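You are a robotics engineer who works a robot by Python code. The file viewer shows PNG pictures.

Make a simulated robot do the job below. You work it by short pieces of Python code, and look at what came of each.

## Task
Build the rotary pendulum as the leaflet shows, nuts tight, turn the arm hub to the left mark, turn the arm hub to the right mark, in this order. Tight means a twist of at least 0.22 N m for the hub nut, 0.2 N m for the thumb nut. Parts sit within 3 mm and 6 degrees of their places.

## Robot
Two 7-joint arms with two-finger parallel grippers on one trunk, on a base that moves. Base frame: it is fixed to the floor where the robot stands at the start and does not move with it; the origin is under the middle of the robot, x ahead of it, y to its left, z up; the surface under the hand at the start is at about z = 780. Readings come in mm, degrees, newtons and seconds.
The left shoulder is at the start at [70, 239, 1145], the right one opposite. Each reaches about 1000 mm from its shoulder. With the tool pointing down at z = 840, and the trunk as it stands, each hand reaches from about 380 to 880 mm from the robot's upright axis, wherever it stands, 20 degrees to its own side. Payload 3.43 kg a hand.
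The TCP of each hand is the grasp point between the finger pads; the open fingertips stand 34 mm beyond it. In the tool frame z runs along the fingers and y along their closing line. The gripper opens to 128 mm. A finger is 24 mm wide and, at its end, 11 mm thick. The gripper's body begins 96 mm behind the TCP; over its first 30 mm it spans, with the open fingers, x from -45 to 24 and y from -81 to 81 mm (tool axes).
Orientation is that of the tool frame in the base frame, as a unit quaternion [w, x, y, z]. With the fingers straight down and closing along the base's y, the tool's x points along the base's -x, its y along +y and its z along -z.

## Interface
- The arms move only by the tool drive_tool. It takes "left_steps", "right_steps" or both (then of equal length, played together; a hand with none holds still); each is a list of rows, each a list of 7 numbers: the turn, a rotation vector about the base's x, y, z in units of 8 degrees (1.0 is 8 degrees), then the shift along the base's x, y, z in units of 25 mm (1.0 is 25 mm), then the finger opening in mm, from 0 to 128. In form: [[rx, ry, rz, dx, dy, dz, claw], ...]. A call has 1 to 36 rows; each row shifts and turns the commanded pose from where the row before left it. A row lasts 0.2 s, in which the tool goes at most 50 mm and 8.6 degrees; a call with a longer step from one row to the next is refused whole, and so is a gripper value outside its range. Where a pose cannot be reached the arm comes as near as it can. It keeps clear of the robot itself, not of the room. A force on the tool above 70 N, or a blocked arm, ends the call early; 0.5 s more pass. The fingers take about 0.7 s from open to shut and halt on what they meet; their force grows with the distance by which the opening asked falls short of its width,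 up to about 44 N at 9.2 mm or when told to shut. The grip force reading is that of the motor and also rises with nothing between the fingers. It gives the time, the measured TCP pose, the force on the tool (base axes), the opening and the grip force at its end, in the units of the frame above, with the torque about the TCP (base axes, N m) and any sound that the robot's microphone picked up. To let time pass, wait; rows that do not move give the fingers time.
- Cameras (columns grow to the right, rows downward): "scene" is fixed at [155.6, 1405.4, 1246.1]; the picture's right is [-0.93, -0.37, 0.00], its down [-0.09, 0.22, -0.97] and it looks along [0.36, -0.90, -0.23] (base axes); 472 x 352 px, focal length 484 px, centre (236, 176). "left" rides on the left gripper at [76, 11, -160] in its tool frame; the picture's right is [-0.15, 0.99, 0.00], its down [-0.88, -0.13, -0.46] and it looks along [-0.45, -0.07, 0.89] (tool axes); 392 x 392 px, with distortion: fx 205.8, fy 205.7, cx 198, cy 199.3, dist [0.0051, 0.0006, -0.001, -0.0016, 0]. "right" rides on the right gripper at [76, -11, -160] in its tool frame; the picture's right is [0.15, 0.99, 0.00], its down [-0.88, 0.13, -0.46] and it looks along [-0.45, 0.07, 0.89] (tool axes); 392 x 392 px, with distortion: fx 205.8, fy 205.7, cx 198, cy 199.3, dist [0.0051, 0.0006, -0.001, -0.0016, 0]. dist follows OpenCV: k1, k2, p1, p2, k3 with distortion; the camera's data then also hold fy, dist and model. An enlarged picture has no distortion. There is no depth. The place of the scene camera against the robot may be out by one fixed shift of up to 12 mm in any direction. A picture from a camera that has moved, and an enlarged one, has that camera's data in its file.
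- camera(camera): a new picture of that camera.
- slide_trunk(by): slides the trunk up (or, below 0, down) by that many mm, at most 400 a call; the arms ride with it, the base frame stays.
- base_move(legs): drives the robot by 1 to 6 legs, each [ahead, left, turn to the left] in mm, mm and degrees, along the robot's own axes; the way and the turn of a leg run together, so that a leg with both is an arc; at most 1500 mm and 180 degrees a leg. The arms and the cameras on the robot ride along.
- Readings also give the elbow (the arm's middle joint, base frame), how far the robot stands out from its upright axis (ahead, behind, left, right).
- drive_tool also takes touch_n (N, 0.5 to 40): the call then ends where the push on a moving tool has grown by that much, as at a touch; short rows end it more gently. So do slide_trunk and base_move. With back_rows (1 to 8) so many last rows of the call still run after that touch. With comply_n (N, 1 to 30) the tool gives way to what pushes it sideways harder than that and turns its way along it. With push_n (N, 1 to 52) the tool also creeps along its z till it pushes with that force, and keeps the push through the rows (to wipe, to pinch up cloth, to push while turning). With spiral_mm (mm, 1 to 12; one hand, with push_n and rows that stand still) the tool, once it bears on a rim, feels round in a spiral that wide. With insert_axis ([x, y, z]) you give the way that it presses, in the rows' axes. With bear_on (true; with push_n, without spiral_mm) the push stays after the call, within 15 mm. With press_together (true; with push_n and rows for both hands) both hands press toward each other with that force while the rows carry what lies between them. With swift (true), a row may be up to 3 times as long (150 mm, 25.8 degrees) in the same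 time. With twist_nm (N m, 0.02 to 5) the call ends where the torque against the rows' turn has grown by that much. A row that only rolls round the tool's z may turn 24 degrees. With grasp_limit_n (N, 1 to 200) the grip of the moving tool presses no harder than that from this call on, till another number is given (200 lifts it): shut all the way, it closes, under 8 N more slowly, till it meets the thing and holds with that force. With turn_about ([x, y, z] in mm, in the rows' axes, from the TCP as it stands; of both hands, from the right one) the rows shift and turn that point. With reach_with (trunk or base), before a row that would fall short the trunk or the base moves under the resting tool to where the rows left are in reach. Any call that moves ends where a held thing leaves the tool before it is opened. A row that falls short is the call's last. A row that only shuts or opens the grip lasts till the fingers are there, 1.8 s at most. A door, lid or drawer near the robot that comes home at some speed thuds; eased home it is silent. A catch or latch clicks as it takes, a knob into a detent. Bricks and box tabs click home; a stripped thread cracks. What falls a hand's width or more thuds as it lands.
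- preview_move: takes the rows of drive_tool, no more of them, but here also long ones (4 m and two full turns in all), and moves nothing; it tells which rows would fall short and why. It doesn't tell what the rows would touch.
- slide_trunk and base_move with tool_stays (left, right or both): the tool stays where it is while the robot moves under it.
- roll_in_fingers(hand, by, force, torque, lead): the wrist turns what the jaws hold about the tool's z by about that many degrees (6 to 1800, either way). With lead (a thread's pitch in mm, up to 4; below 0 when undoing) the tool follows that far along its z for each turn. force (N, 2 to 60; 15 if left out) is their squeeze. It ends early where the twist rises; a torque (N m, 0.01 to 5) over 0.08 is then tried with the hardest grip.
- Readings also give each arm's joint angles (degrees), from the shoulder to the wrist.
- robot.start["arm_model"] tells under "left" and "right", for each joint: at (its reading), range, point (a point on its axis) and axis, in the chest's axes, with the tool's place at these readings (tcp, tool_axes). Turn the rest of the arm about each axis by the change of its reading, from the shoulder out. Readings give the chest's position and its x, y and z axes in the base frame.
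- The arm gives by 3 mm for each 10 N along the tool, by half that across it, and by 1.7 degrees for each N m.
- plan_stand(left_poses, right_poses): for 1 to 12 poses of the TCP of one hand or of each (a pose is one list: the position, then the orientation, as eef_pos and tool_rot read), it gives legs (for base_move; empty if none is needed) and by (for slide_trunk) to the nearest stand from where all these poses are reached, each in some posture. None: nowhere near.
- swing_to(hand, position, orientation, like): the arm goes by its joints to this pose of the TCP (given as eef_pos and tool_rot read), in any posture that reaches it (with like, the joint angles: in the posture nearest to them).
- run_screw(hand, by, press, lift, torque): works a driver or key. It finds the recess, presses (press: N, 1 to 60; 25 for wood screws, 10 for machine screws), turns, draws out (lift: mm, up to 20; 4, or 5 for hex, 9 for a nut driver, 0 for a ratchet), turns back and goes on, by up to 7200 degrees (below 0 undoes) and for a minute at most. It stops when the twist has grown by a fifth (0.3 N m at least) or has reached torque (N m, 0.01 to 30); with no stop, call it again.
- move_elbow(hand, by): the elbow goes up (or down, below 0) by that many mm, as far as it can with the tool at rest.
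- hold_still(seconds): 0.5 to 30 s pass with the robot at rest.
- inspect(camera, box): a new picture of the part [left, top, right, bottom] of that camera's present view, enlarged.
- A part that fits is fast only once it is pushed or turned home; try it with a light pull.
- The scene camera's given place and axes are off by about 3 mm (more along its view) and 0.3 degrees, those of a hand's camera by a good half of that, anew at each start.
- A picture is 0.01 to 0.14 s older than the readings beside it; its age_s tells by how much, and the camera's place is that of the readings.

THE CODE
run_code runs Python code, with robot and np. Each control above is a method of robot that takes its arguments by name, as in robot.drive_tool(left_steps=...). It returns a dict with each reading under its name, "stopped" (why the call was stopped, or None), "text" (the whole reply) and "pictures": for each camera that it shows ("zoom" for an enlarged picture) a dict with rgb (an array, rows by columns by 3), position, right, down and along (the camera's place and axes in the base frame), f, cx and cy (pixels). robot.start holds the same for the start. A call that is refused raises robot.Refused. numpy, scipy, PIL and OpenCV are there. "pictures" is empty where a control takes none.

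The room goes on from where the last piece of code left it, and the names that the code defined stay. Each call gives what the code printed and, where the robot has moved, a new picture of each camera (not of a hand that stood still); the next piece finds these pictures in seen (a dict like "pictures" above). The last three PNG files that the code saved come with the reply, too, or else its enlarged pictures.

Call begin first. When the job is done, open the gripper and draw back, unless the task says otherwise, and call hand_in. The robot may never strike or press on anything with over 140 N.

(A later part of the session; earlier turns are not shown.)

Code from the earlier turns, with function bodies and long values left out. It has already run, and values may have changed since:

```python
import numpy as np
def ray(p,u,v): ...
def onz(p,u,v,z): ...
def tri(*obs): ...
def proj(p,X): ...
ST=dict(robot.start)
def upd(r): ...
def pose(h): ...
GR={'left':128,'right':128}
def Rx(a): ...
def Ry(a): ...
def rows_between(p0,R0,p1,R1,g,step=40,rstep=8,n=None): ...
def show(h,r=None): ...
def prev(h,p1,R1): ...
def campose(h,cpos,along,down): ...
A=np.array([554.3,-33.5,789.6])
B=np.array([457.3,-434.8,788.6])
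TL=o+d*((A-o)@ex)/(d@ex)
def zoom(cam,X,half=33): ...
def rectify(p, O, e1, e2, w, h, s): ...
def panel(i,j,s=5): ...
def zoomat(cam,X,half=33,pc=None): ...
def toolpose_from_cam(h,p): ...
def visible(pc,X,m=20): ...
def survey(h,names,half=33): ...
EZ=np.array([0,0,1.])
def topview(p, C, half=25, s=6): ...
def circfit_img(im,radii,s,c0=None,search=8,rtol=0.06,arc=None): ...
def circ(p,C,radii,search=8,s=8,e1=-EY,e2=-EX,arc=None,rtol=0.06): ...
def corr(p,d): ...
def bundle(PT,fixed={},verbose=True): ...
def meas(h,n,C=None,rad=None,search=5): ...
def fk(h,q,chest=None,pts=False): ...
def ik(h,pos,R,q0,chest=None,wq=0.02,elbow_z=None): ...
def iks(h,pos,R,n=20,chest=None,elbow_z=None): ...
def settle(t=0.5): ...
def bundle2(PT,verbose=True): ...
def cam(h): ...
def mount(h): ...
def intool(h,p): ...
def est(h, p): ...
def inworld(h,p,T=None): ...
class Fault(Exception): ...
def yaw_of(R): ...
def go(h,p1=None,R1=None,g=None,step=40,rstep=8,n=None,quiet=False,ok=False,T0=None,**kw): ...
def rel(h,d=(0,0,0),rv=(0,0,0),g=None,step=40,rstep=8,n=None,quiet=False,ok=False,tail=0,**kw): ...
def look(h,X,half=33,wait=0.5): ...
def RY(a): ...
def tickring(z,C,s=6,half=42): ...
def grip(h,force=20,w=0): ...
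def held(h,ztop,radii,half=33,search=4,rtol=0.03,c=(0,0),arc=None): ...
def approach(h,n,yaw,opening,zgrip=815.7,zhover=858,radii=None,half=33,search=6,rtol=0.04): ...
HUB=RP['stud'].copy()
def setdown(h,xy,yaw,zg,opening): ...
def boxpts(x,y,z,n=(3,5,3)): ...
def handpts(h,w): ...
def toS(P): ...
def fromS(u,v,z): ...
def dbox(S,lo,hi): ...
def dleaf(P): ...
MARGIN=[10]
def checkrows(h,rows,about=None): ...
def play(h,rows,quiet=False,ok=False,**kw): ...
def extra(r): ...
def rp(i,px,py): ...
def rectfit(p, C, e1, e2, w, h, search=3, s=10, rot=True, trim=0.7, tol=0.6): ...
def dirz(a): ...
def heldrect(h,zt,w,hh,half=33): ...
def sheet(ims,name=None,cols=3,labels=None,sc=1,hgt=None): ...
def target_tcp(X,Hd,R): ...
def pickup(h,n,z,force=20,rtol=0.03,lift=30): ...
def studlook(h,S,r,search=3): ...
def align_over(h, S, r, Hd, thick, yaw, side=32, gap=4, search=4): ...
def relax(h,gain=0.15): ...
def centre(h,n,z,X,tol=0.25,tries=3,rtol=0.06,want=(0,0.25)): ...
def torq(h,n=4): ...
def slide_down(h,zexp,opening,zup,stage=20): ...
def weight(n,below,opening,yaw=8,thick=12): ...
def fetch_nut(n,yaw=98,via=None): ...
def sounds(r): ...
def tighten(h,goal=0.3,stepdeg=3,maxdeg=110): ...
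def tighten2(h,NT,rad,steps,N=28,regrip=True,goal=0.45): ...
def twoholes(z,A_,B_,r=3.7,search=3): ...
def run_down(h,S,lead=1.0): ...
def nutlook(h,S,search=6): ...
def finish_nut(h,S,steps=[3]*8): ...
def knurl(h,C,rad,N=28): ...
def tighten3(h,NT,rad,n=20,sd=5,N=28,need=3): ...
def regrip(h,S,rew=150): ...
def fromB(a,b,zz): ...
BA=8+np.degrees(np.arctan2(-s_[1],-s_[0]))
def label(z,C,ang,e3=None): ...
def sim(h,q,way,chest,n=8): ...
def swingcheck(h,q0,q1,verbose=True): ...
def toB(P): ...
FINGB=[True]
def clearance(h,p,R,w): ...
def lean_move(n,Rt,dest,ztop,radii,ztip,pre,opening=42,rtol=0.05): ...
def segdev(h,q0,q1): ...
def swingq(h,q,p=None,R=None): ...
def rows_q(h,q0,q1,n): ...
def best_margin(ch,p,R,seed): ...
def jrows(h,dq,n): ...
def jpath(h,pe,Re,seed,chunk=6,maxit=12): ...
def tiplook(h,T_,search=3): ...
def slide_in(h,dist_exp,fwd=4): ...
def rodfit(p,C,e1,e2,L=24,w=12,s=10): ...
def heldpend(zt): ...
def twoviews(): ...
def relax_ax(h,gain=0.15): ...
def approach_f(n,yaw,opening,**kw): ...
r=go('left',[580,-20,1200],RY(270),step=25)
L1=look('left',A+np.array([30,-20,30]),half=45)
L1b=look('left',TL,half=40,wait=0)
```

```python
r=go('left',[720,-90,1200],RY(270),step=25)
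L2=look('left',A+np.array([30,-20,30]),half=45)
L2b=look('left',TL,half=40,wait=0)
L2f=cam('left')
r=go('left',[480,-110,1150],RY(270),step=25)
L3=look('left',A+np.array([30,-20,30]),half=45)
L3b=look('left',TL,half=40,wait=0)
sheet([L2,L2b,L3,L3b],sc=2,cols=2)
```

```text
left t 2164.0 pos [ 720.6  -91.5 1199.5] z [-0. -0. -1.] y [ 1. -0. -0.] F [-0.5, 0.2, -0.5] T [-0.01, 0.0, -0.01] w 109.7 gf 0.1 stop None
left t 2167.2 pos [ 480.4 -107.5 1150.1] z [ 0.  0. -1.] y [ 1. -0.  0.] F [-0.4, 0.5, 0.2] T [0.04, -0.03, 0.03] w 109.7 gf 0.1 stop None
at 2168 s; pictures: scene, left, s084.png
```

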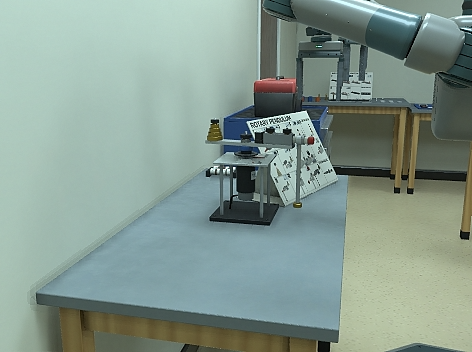

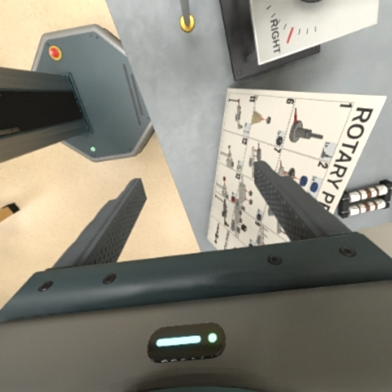

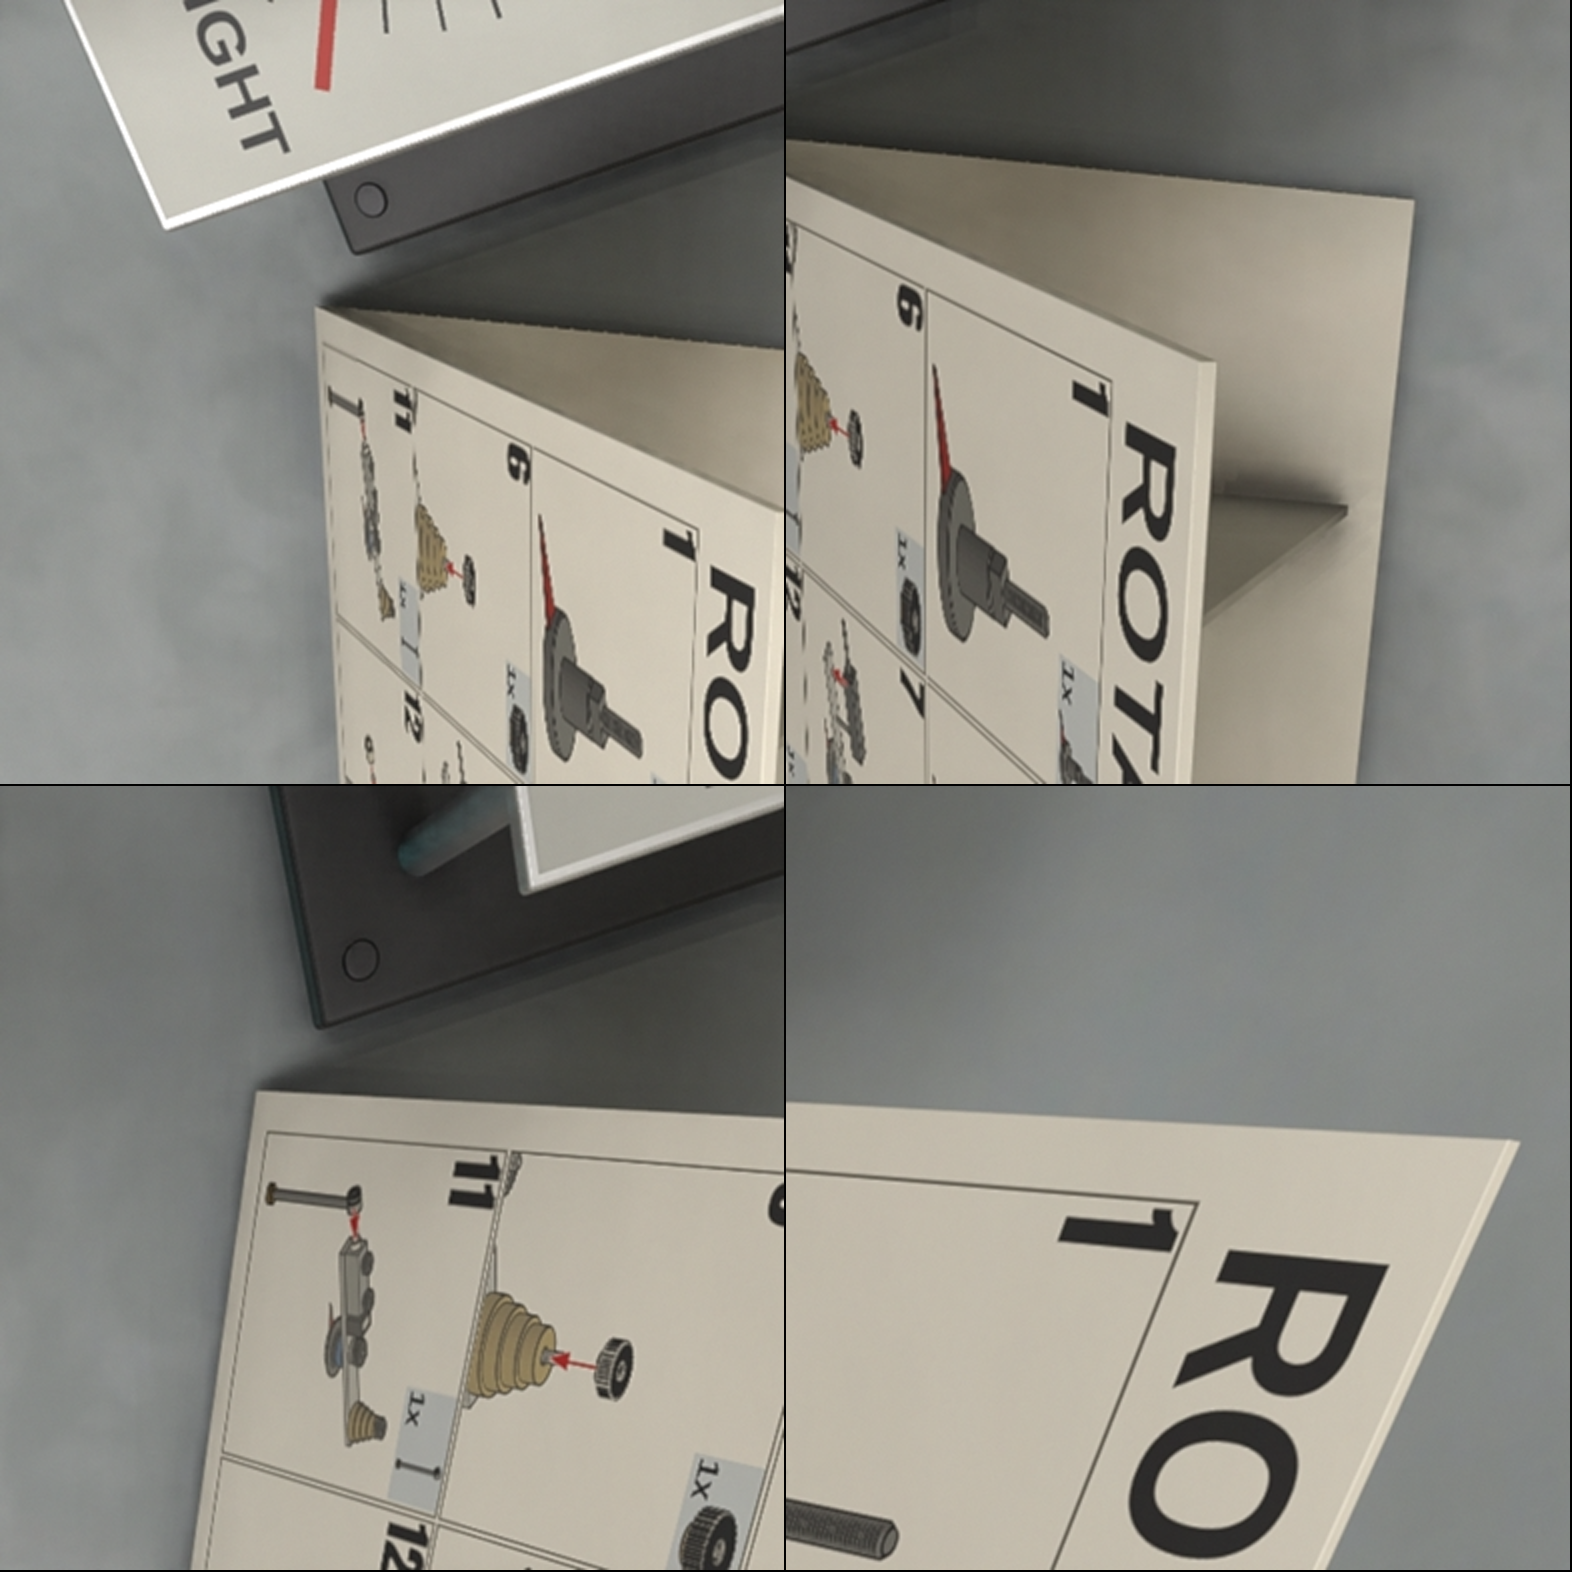

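```python
A2,e=tri((L1,294/2,305/2),(L2,316/2,307/2),(L3,257/2,(1091-786)/2));print(A2,e)
T2,e=tri((L1b,(1194-786)/2,359/2),(L2b,(1199-786)/2,361/2),(L3b,(1509-786)/2,(1139-786)/2));print(T2,e)
F2,e=tri((L1b,(1001-786)/2,71/2),(L2b,(1414-786)/2,200/2));print('foot corner',F2,e)
print('bottom edge pt',onz(L3,190/2,(1569-786)/2,A2[2]),onz(L1,259/2,782/2,A2[2]))
print('base corner',tri((L2,354/2,253/2),(L3,319/2,(1028-786)/2)))
print('rib end',onz(L2b,(1348-786)/2,510/2,784))
L3f=cam('left')
bob=look('left',fromB(-163,0,830),half=33,wait=0)
sheet([bob],sc=2)
```

```text
[560.36 -30.11 785.71] [0.31, 0.22, 0.37]
[ 705.66  -65.41 1045.24] [0.89, 0.64, 0.38]
foot corner [747.07 -75.1  783.19] [0.24, 0.24]
bottom edge pt [ 531.   -148.03  785.71] [ 522.52 -186.1   785.71]
base corner (array([576.3 , -18.07, 789.19]), [0.09, 0.09])
rib end [ 717.66 -154.33  784.  ]
at 2168 s; pictures: s085.png
```

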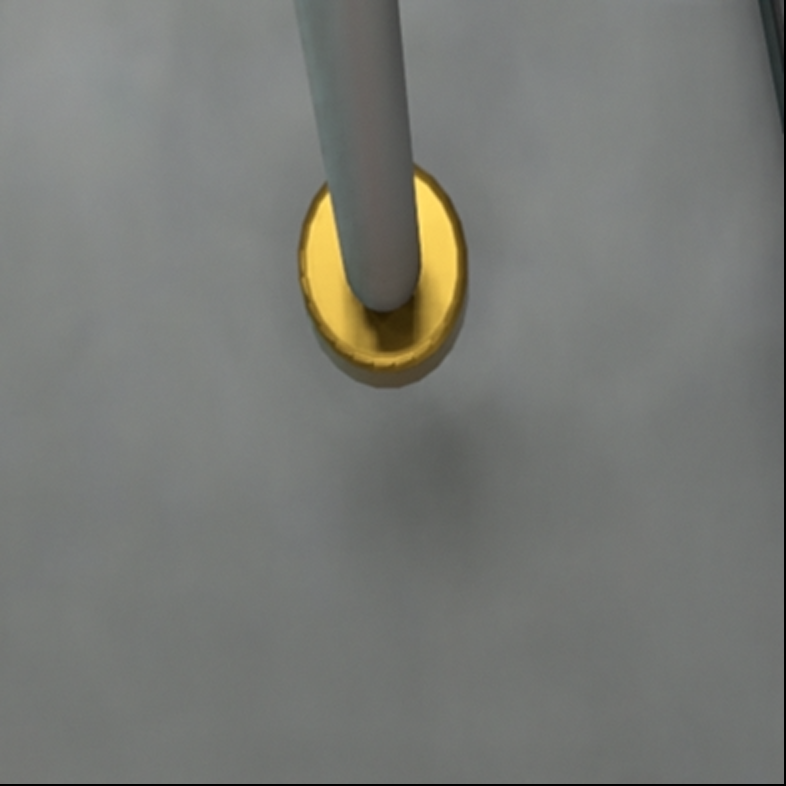

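```python
A_old,B_old,TL_old=A.copy(),B.copy(),TL.copy()
A0=A2.copy();T0_=T2.copy();F0=F2.copy()
ex=np.array([522.52-560.36,-186.1+30.11,0]);ex/=np.linalg.norm(ex);nb=np.array([-ex[1],ex[0],0]);print(ex,nb)
A=A0.copy();TL=T0_.copy();ey=(TL-A);ey-=ex*(ey@ex);print(np.linalg.norm(ey));ey/=np.linalg.norm(ey);nl=np.cross(ex,ey);print(ey,nl)
# bob height
o,d=ray(bob,384/2,265/2)
for zz in (825,830,835,840): print(zz,toB(onz(bob,384/2,265/2,zz)))
zs=zoomat('scene',fromB(-163,0,830),half=30)
r=go('left',[790,-150,1200],RY(270),step=25)
L4=inworld('left',cam('left'))
tv=topview(L4,[720,-200,783],half=330,s=1.5)
sheet([zs,tv],hgt=900)
```

```text
[-0.24 -0.97  0.  ] [ 0.97 -0.24  0.  ]
299.51829534433153
[ 0.49 -0.12  0.87] [-0.84  0.2   0.5 ]
825 [-161.71    4.55  825.  ]
830 [-161.72    3.34  830.  ]
835 [-161.72    2.14  835.  ]
840 [-161.73    0.93  840.  ]
left t 2170.8 pos [ 730.2 -142.9 1190.5] z [ 0. -0. -1.] y [1.   0.01 0.  ] F [0.5, -0.8, 0.8] T [0.0, 0.0, 0.0] w 109.7 gf 0.1 stop None
  >> left hand out of reach, approached as far as the arm can: row 11 (row 11: joint 2 at its end (1 is at the shoulder); short by 14.0 mm and 0.0 degrees)
[106.1, -23.4, -91.7, 14.0, 101.7, -101.9, -51.1]
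Traceback (most recent call last):
  File "code149", line 9, in <module>
    r=go('left',[790,-150,1200],RY(270),step=25)
  File "code26", line 43, in go
    return play(h,rows_between(p0,R0,p1,R1,GR[h],step,rstep,n),quiet,ok,**kw)
  File "code44", line 50, in play
    show(h);extra(r);print(ST[h+'_joint angles']);raise Fault('move did not finish')
                                                  ^^^^^^^^^^^^^^^^^^^^^^^^^^^^^^^^^^
Fault: move did not finish
at 2171 s; pictures: scene, left, 2688_zoom.png
```

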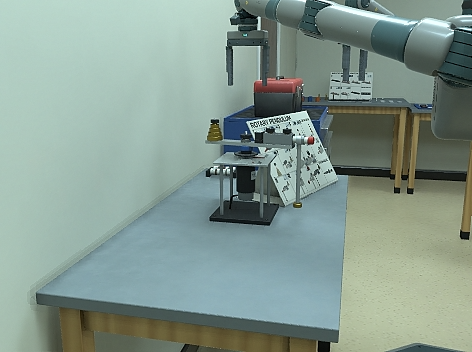

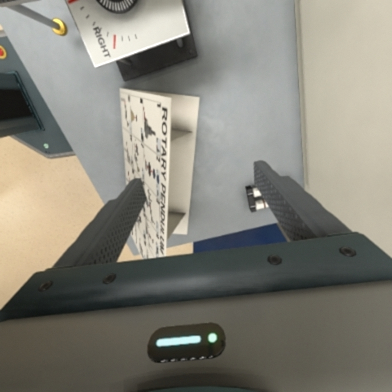

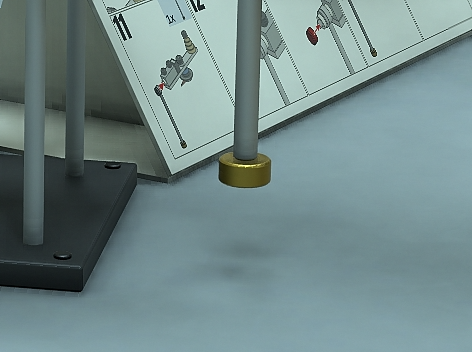

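```python
L4=inworld('left',cam('left'))
print('bob top',tri((bob,384/2,265/2),(zs,245,161)))
print('foot corners',onz(L4,200,96,783),onz(L4,187,234,783),'holder',onz(L4,246,186,800),onz(L4,250,212,800))
r=go('left',[600,-40,1200],RY(270),step=25)
print(ST['left_joint angles'])
# right camera: far corner of the leaflet
B0=A0+ex*413
R1=look('right',B0,half=45)
sheet([R1],sc=2)
print(proj(R1,B0))
```

```text
bob top (array([488.09,  82.18, 837.51]), [2.99, 2.99])
foot corners [748.35 -73.33 783.  ] [ 648.57 -480.84  783.  ] holder [ 849.21 -322.9   800.  ] [ 858.72 -413.11  800.  ]
left t 2173.5 pos [ 599.2  -38.9 1200.7] z [ 0. -0. -1.] y [1. 0. 0.] F [0.6, -0.3, 0.0] T [0.02, 0.0, -0.02] w 109.7 gf 0.0 stop None
[107.1, 9.7, -84.8, 85.1, 106.1, -98.9, -12.6]
[195.34 197.83]
at 2174 s; pictures: scene, left, s086.png
```

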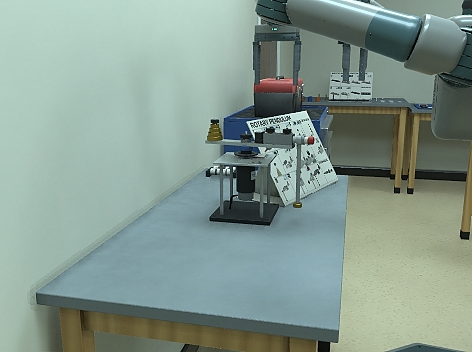

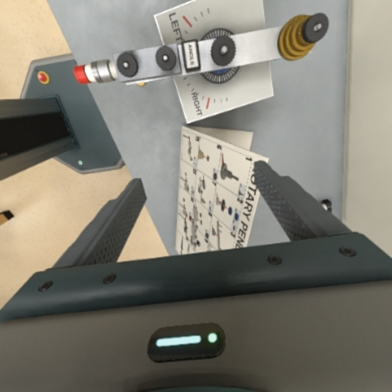

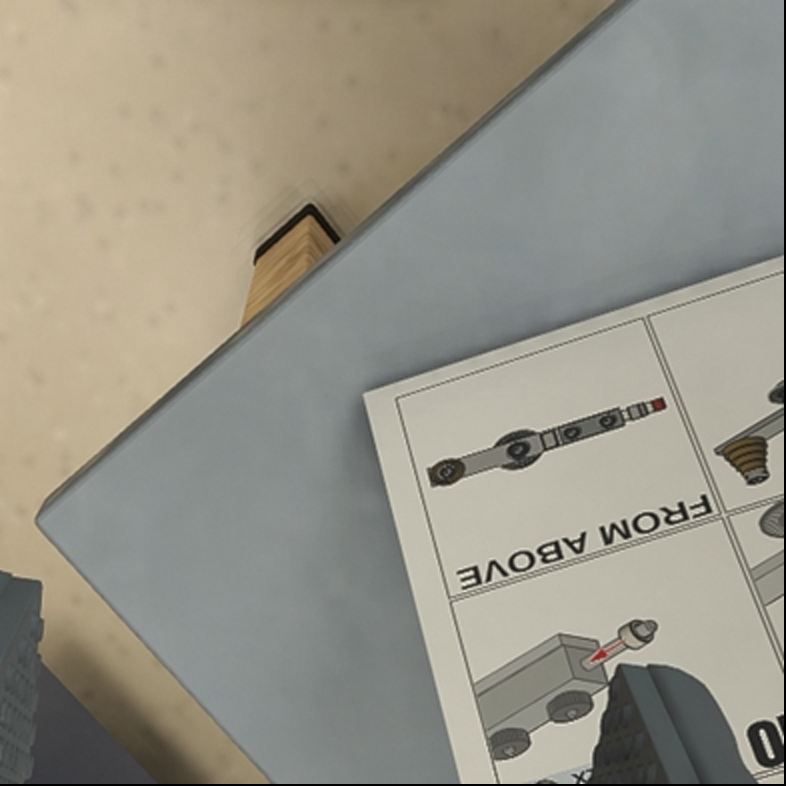

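```python
r=go('left',[560,230,1200],RY(270),g=60,step=25)
yl=np.degrees(np.arctan2(nb[1],nb[0]));print(yl)
Pp=A0+ex*105+nb*(17-12-14);Pp[2]=849
r=go('right',[Pp[0]-10,Pp[1],1150],RY(yl),g=2,step=25)
print(ST['right_joint angles'])
prev('right',Pp,RY(yl))
print(clearance('right',Pp,RY(yl),2))
```

```text
left t 2176.8 pos [ 557.6  231.2 1199.4] z [ 0.  0. -1.] y [ 1. -0.  0.] F [0.4, 0.0, 0.3] T [-0.05, 0.01, 0.03] w 59.9 gf 0.1 stop None
-13.63540464768312
right t 2180.1 pos [ 516.9 -130.3 1148.2] z [-0. -0. -1.] y [ 0.24  0.97 -0.  ] F [-0.3, 0.7, 0.6] T [0.01, 0.0, -0.02] w 17.7 gf 0.1 stop None
[105.1, 34.9, -85.8, 116.7, -73.2, 95.9, -83.3]
every row is in reach
{'body-wall': np.float64(415.63690604773603), 'finger-wall': np.float64(452.21120184298377), 'body-stand': np.float64(52.78449218437595), 'finger-stand': np.float64(115.48100059308713), 'body-table': np.float64(165.0), 'body-hub': np.float64(131.6269592366289), 'body-bar': np.float64(100.2492115637929), 'finger-bar': np.float64(178.25651344295787), 'body-weights': np.float64(188.01067849822434), 'finger-weights': np.float64(257.65656946098466), 'body-block': np.float64(102.3939071714984), 'finger-block': np.float64(181.34664323589757), 'body-shaft': np.float64(108.6971585072385), 'finger-shaft': np.float64(188.17764608346064), 'body-pend': np.float64(108.33067165904664), 'finger-pend': np.float64(177.58923857521447), 'body-leaf': np.float64(48.588498091924066), 'finger-leaf': np.float64(12.020420991108647)}
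at 2181 s; pictures: scene, right, left
```

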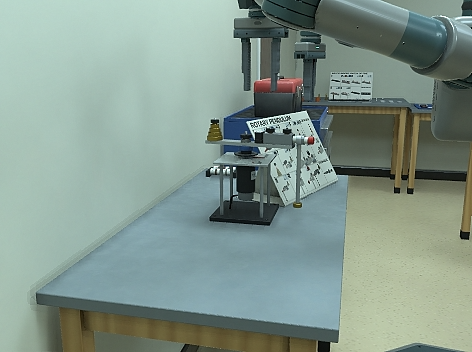

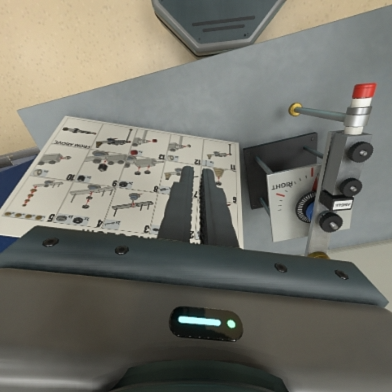

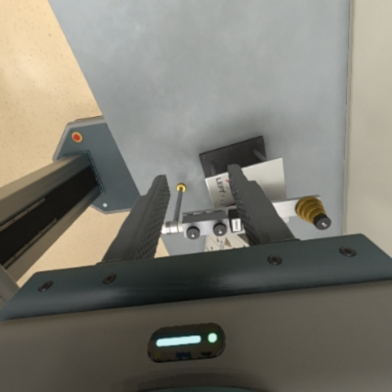

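```python
r=go('right',[Pp[0]-6,Pp[1]+1.5,900],RY(yl),g=2,step=20)
r=go('right',Pp,RY(yl),g=2,step=8,touch_n=5)
settle(0.5);show('right')
S0=zoomat('scene',A0+[0,-30,40],half=30)
sheet([S0],sc=2)
```

```text
right t 2184.7 pos [ 522.6 -131.8  902.2] z [ 0. -0. -1.] y [ 0.24  0.97 -0.  ] F [0.4, 0.3, -0.3] T [-0.01, -0.03, 0.01] w 0.0 gf 0.0 stop None
right t 2187.3 pos [ 526.4 -128.2  848.1] z [ 0. -0. -1.] y [ 0.24  0.97 -0.  ] F [0.4, -0.3, 0.6] T [0.01, 0.02, 0.02] w 0.0 gf 0.0 stop None
right t 2187.8 pos [ 526.2 -128.1  848.1] z [ 0. -0. -1.] y [ 0.24  0.97 -0.  ] F [-0.4, 0.6, 0.3] T [0.04, 0.0, 0.02] w 0.0 gf 0.0 stop None
at 2188 s; pictures: scene, right, s087.png
```

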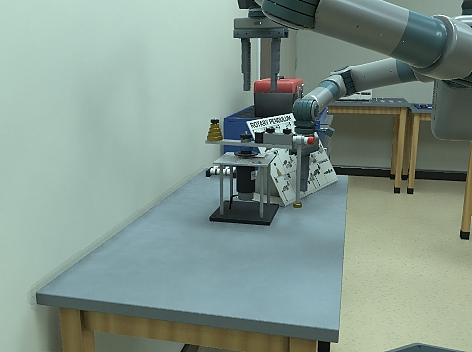

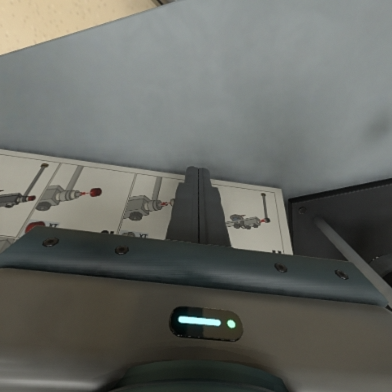

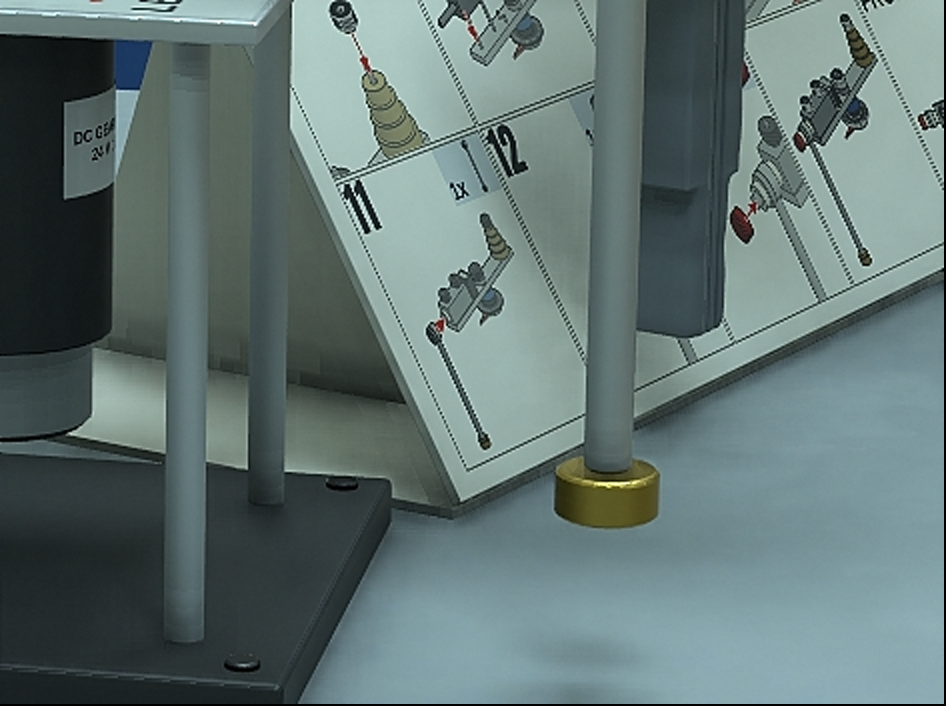

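```python
MARGIN[0]=-100
try:
    r=rel('right',nb*22,n=14,touch_n=7,ok=True,tail=3)
finally: MARGIN[0]=10
print(r['text'])
S1=zoomat('scene',A0+[0,-30,40],half=30)
sheet([S0,S1],sc=1.8)
```

```text
right t 2191.4 pos [ 547.6 -133.9  846.9] z [ 0. -0. -1.] y [ 0.24  0.97 -0.  ] F [-1.4, -1.4, -0.7] T [0.02, 0.02, -0.03] w 0.0 gf 0.0 stop None
time: 2191.4
left_eef_pos: [558.7, 231.5, 1198.0]
left_tool_rot: [0.0, 0.707, 0.707, 0.001]
left_wrist_force: [0.6, 0.5, -1.5]
left_mean force: [-0.11, 0.11, -0.07]
left_torque: [-0.03, 0.0, -0.01]
left_gripper_width: 59.9
left_finger_force: 0.0
left_joint angles: [108.6, 44.6, -85.2, 108.4, 108.2, -102.3, -23.8]
left_elbow: [394.3, 518.4, 1357.1]
right_eef_pos: [547.6, -133.9, 846.9]
right_tool_rot: [0.001, 0.119, 0.993, -0.001]
right_wrist_force: [-1.4, -1.4, -0.7]
right_mean force: [-0.96, 0.21, 0.28]
right_torque: [0.02, 0.02, -0.03]
right_gripper_width: 0.0
right_finger_force: 0.0
right_joint angles: [78.9, 33.7, -101.3, 110.2, -105.4, 77.0, -87.0]
right_elbow: [454.0, -448.6, 1167.4]
right joints allow a turn about the tool's z of: [280.0, -80.0]
trunk travel left (down, up): [-726.0, 214.0]
robot x, y, heading: [13.1, 1.5, 0.2]
stands out: [610.0, 299.0, 590.0, 523.0]
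chest position: [19.6, 0.7, 1247.2]
chest axes: [[1.0, 0.0018, -0.0041], [-0.0018, 1.0, -0.0004], [0.0041, 0.0004, 1.0]]
stops so far: 1, the hardest at 87 N
at 2191 s; pictures: scene, right, s088.png
```

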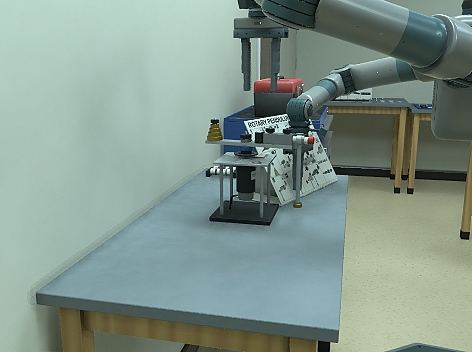

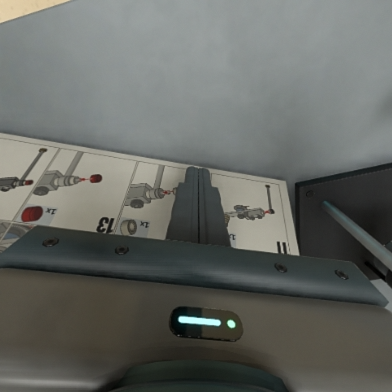

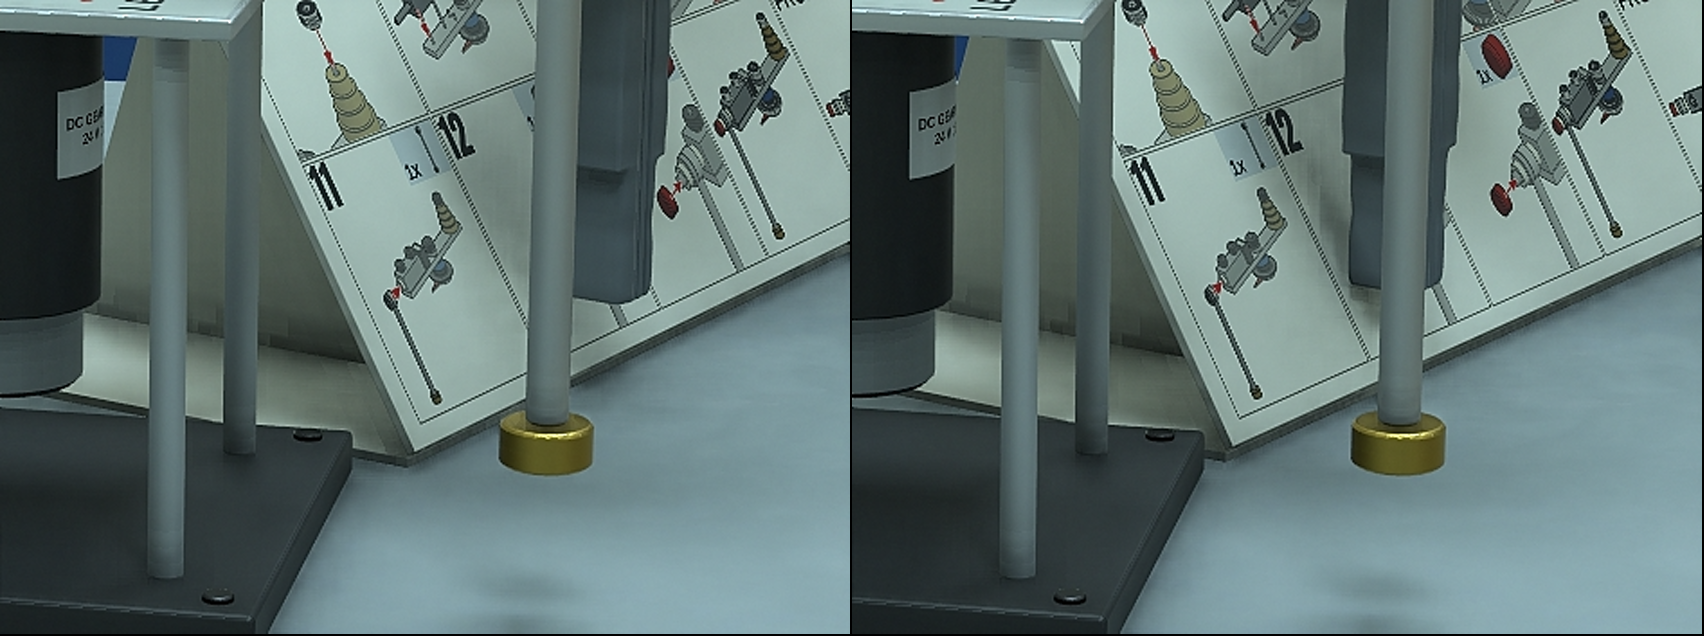

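```python
print(onz(S0,415/1.8,452/1.8,785.7),onz(S1,380/1.8,447/1.8,785.7))
MARGIN[0]=-100
try:
    r=rel('right',nb*19,n=12,touch_n=7,ok=True,tail=3)
    Pend=pose('right')[0].copy()
    r=rel('right',-nb*15,n=3)
    r=rel('right',[0,0,120],step=20)
finally: MARGIN[0]=10
S2=zoomat('scene',A0+[0,-30,40],half=30)
R2=look('right',A0+nb*36,half=45)
sheet([S2,R2],hgt=780)
```

```text
[557.7  -45.36 785.7 ] [569.14 -46.45 785.7 ]
right t 2194.6 pos [ 565.5 -140.3  847.1] z [ 0. -0. -1.] y [ 0.24  0.97 -0.  ] F [0.0, 1.0, 0.2] T [0.03, 0.0, 0.03] w 0.0 gf 0.0 stop None
right t 2195.8 pos [ 550.4 -135.1  847.4] z [ 0. -0. -1.] y [ 0.24  0.97 -0.  ] F [0.0, 0.7, 0.1] T [-0.02, 0.0, 0.0] w 0.0 gf 0.1 stop None
right t 2197.5 pos [ 548.9 -135.4  968. ] z [ 0.    0.01 -1.  ] y [0.23 0.97 0.01] F [0.4, -0.5, 0.3] T [0.03, -0.03, -0.02] w 0.0 gf 0.1 stop None
at 2198 s; pictures: scene, right, s089.png
```

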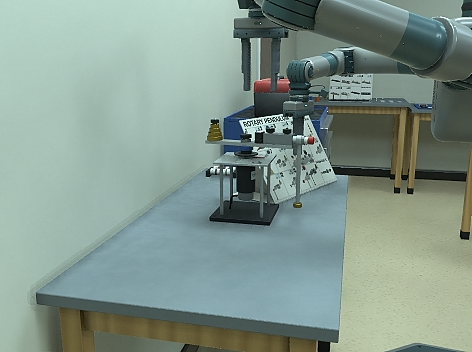

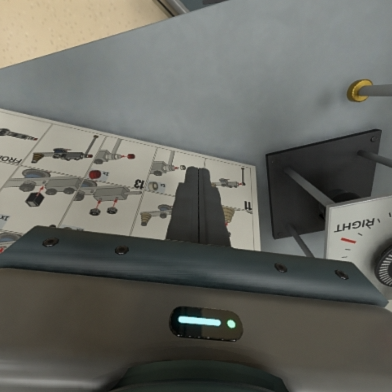

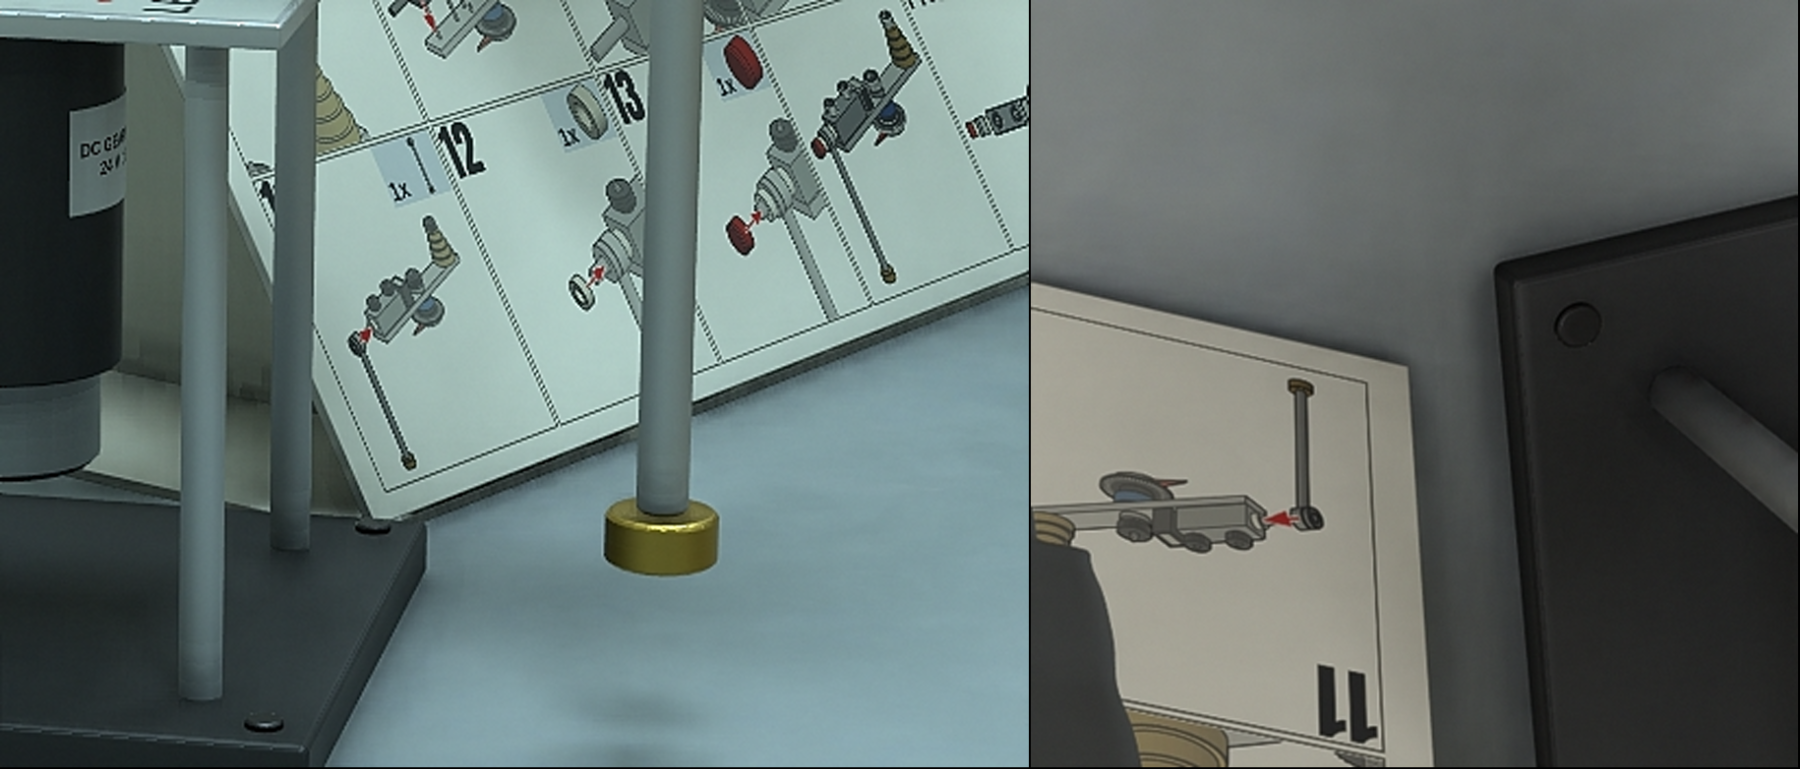

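```python
f_=1800/1830;k_=780/392
uv=lambda x,y:((x/f_-1048)/k_,y/f_/k_)
An=onz(R2,*uv(1408,367),785.7);E=onz(R2,*uv(1032,281),785.7);print('A new',An,'edge',E,'base corner',onz(R2,*uv(1510,277),789.2),'(was 576.3,-18.1)')
Rf=inworld('right',cam('right'))
Efar=onz(Rf,0,109,785.7);print(Efar)
exn=Efar-An;exn/=np.linalg.norm(exn);nbn=np.array([-exn[1],exn[0],0]);print(exn,'turn',np.degrees(np.arctan2(nbn[1],nbn[0]))-yl)
print('A moved',An-A0,np.linalg.norm(An-A0),'centre moved',(An+exn*208+nbn*85)-(A0+ex*208+nb*85),'B moved',(An+exn*417)-(A0+ex*417))
for ba in (60,64,68.1,70,72):
    c=np.array([HUB[0],HUB[1],827])-162*dirz(ba);print(ba,'gap',(827-785.7)*0.577-((c-An)@nbn+13),'along',(c-An)@exn)
```

```text
A new [592.3  -39.47 785.7 ] edge [ 567.61 -114.3   785.7 ] base corner [574.48 -21.12 789.2 ] (was 576.3,-18.1)
[ 467.76 -425.56  785.7 ]
[-0.31 -0.95  0.  ] turn -4.243133900027658
A moved [31.94 -9.36 -0.01] 33.285389948591494 centre moved [ 15.41 -11.23  -0.01] B moved [ 2.23 -0.98 -0.01]
60 gap 24.769213559586206 along 23.76813252823304
64 gap 13.637749482853565 along 25.755250408670893
68.1 gap 2.112757021295238 along 26.981111037631823
70 gap -3.251403476653419 along 27.268943977543252
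72 gap -8.904900034032671 along 27.37961510026049
at 2198 s; pictures: none, as the robot has not moved
```

```python
MARGIN[0]=-100
try:
    P1=Pend-nb*12
    r=go('right',[P1[0],P1[1],880],RY(yl),step=20)
    r=go('right',P1,RY(yl),step=8,touch_n=5)
    r=go('right',Pend+nb*3.8,RY(yl),step=1.6,touch_n=7,ok=True)
    settle(0.5);show('right')
    r=rel('right',-nb*15,n=3)
    r=rel('right',[0,0,120],step=20)
finally: MARGIN[0]=10
R3=look('right',A0+nb*36,half=45)
sheet([R3],sc=2)
```

```text
right t 2199.5 pos [ 556.  -137.3  879.9] z [-0. -0. -1.] y [ 0.24  0.97 -0.  ] F [0.6, 0.6, 0.4] T [0.0, 0.01, -0.02] w 0.0 gf 0.1 stop None
right t 2201.2 pos [ 553.5 -137.7  846.1] z [ 0. -0. -1.] y [0.24 0.97 0.  ] F [-0.1, -0.3, -0.3] T [0.01, 0.01, 0.01] w 0.0 gf 0.0 stop None
right t 2203.7 pos [ 566.9 -140.3  847.4] z [ 0.  0. -1.] y [0.24 0.97 0.  ] F [-1.2, 0.1, 0.3] T [0.04, 0.03, 0.01] w 0.0 gf 0.0 stop None
right t 2204.2 pos [ 566.9 -140.3  847.4] z [ 0. -0. -1.] y [0.24 0.97 0.  ] F [-0.7, 0.6, 0.8] T [0.01, 0.0, 0.01] w 0.0 gf 0.0 stop None
right t 2205.2 pos [ 553.7 -138.1  847.5] z [ 0.01 -0.   -1.  ] y [0.23 0.97 0.  ] F [0.1, 0.0, -0.3] T [0.0, -0.04, -0.04] w 0.0 gf 0.1 stop None
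right t 2207.0 pos [ 553.4 -137.4  966.6] z [ 0.01 -0.   -1.  ] y [0.24 0.97 0.  ] F [-0.3, -0.2, 0.0] T [0.0, 0.03, 0.03] w 0.0 gf 0.1 stop None
at 2207 s; pictures: scene, right, s090.png
```

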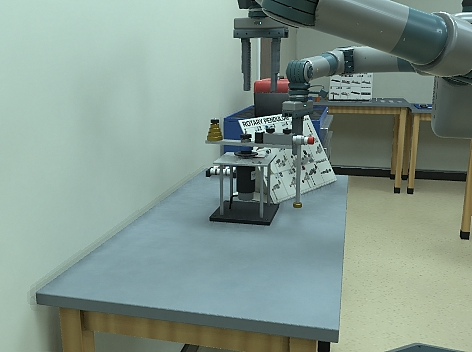

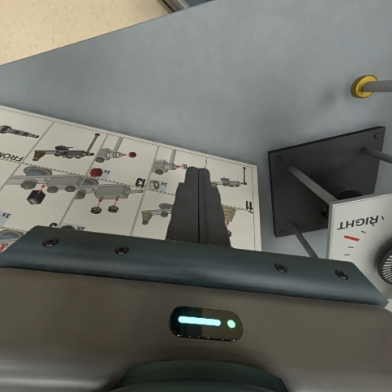

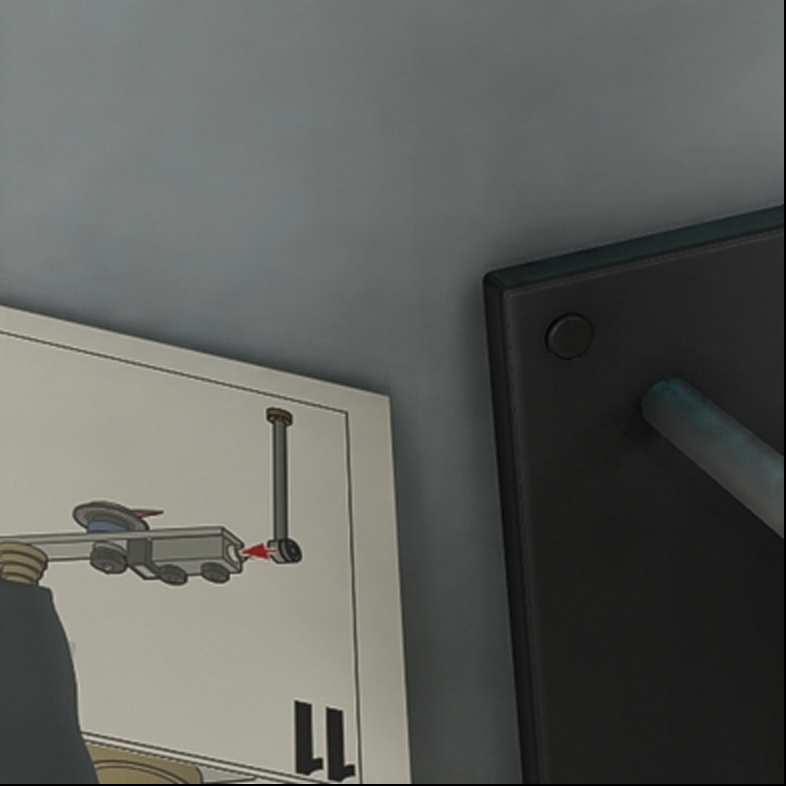

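```python
scr,e=tri((L2,371/2,200/2),(L3,360/2,(959-786)/2));print(scr,e)
def meas(p,c,e_,s):
    off=scr-onz(p,*s,scr[2]);An=onz(p,*c,785.7)+off;E=onz(p,*e_,785.7)+off
    exn=E-An;exn/=np.linalg.norm(exn);nbn=np.array([-exn[1],exn[0],0])
    print('off',off,'A',An,'moved',np.linalg.norm(An-A0),'turn',np.degrees(np.arctan2(nbn[1],nbn[0]))-yl)
    for ba in (68.1,70):
        c=np.array([HUB[0],HUB[1],827])-162*dirz(ba);print(ba,'gap',(827-785.7)*0.577-((c-An)@nbn+13))
    return An,exn,nbn
meas(R2,uv(1408,367),uv(1032,281),uv(1578,325))
An,exn,nbn=meas(R3,(388/2,397/2),(0,305/2),(569/2,336/2))
```

```text
[586.36  -5.27 794.76] [0.23, 0.23]
off [2.73 3.79 0.  ] A [595.04 -35.67 785.7 ] moved 35.120747568573 turn -4.623458160860892
68.1 gap 3.3418759721399063
70 gap -2.0240769440921227
off [2.05 3.49 0.  ] A [598.53 -36.54 785.7 ] moved 38.709258171845924 turn -5.005019215887842
68.1 gap 6.721126070677819
70 gap 1.353612494923631
at 2207 s; pictures: none, as the robot has not moved
```

```python
A=An.copy();ex=exn.copy();ey=nbn*0.5+EZ*0.866;nl=np.cross(ex,ey)
r=go('right',[530,-150,1160],RY(yl),step=25)
r=go('right',[420,-400,1180],RY(yl),g=60,step=30)
r=go('left',[545,90,1200],RY(360+BA),g=60,step=25)
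print(ST['left_joint angles'])
r=go('left',fromB(-100,0,1110),RY(360+BA),g=60,step=15)
print(ST['left_joint angles'])
```

```text
right t 2209.5 pos [ 529.1 -150.  1161.4] z [-0.01  0.01 -1.  ] y [0.24 0.97 0.01] F [0.3, -0.3, 0.4] T [0.04, 0.01, -0.07] w 0.0 gf 0.0 stop None
right t 2212.8 pos [ 421.4 -399.6 1181.3] z [ 0.  0. -1.] y [0.24 0.97 0.  ] F [0.5, 0.0, -0.5] T [-0.04, -0.01, 0.02] w 60.2 gf 0.1 stop None
left t 2215.8 pos [ 545.1   88.8 1199.7] z [-0.    0.01 -1.  ] y [-0.01  1.    0.01] F [0.0, -0.7, 0.5] T [0.0, 0.01, 0.01] w 59.9 gf 0.0 stop None
[117.3, 27.7, -95.3, 105.2, 115.1, -91.3, 76.9]
left t 2217.6 pos [ 553.3   81.  1110.6] z [ 0. -0. -1.] y [-0.01  1.   -0.  ] F [-0.7, -0.2, -0.4] T [-0.02, -0.01, -0.01] w 59.9 gf 0.1 stop None
[110.0, 27.3, -99.6, 109.3, 106.5, -83.9, 79.8]
at 2218 s; pictures: scene, right, left
```

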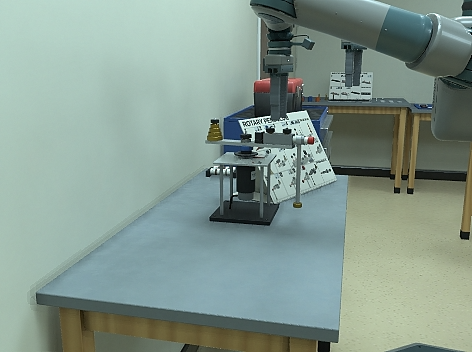

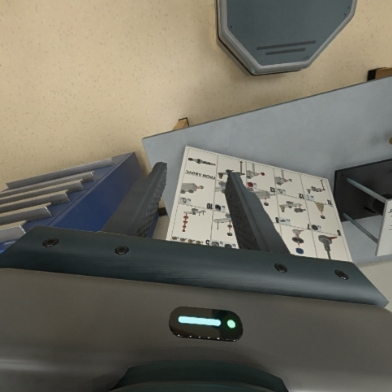

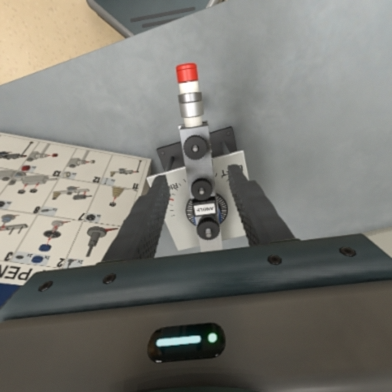

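```python
def head(X):
    d=HUB[:2]-X[:2];return np.degrees(np.arctan2(d[1],d[0])),np.linalg.norm(d)
z,X=nutlook('left',fromB(-125,0,1053.7));print(X,head(X))
FINGB[0]=False
r=go('left',fromB(-100,0,1046),RY(360+BA),g=50,step=8,touch_n=5)
def arc(deg,stp=1.2,g=None):
    n=int(np.ceil(abs(deg)/stp));return [[0,0,deg/n/8,0,0,0,GR['left'] if g is None else g]]*n
p,R=pose('left');print(toB(p))
for tgt in (-54,70):
    BAs=BA;BA=tgt;q=fromB(-100,0,1046);BA=BAs
    print(tgt,q);prev('left',q,RY(360+tgt))
z2=look('left',fromB(-110,0,1040),half=60)
sheet([z,z2],sc=2)
```

```text
[ 527.44   82.5  1053.7 ] (np.float64(-0.004905545992742518), np.float64(125.30161845391609))
left t 2221.1 pos [ 553.2   82.6 1045.6] z [-0. -0. -1.] y [-0.01  1.   -0.  ] F [-0.1, -0.5, -0.4] T [-0.02, 0.01, -0.02] w 50.0 gf 0.1 stop None
[ -99.54    0.8  1045.6 ]
-54 [ 593.96  163.39 1046.  ]
every row is in reach
70 [ 618.54  -11.48 1046.  ]
every row is in reach
at 2222 s; pictures: scene, left, s091.png
```

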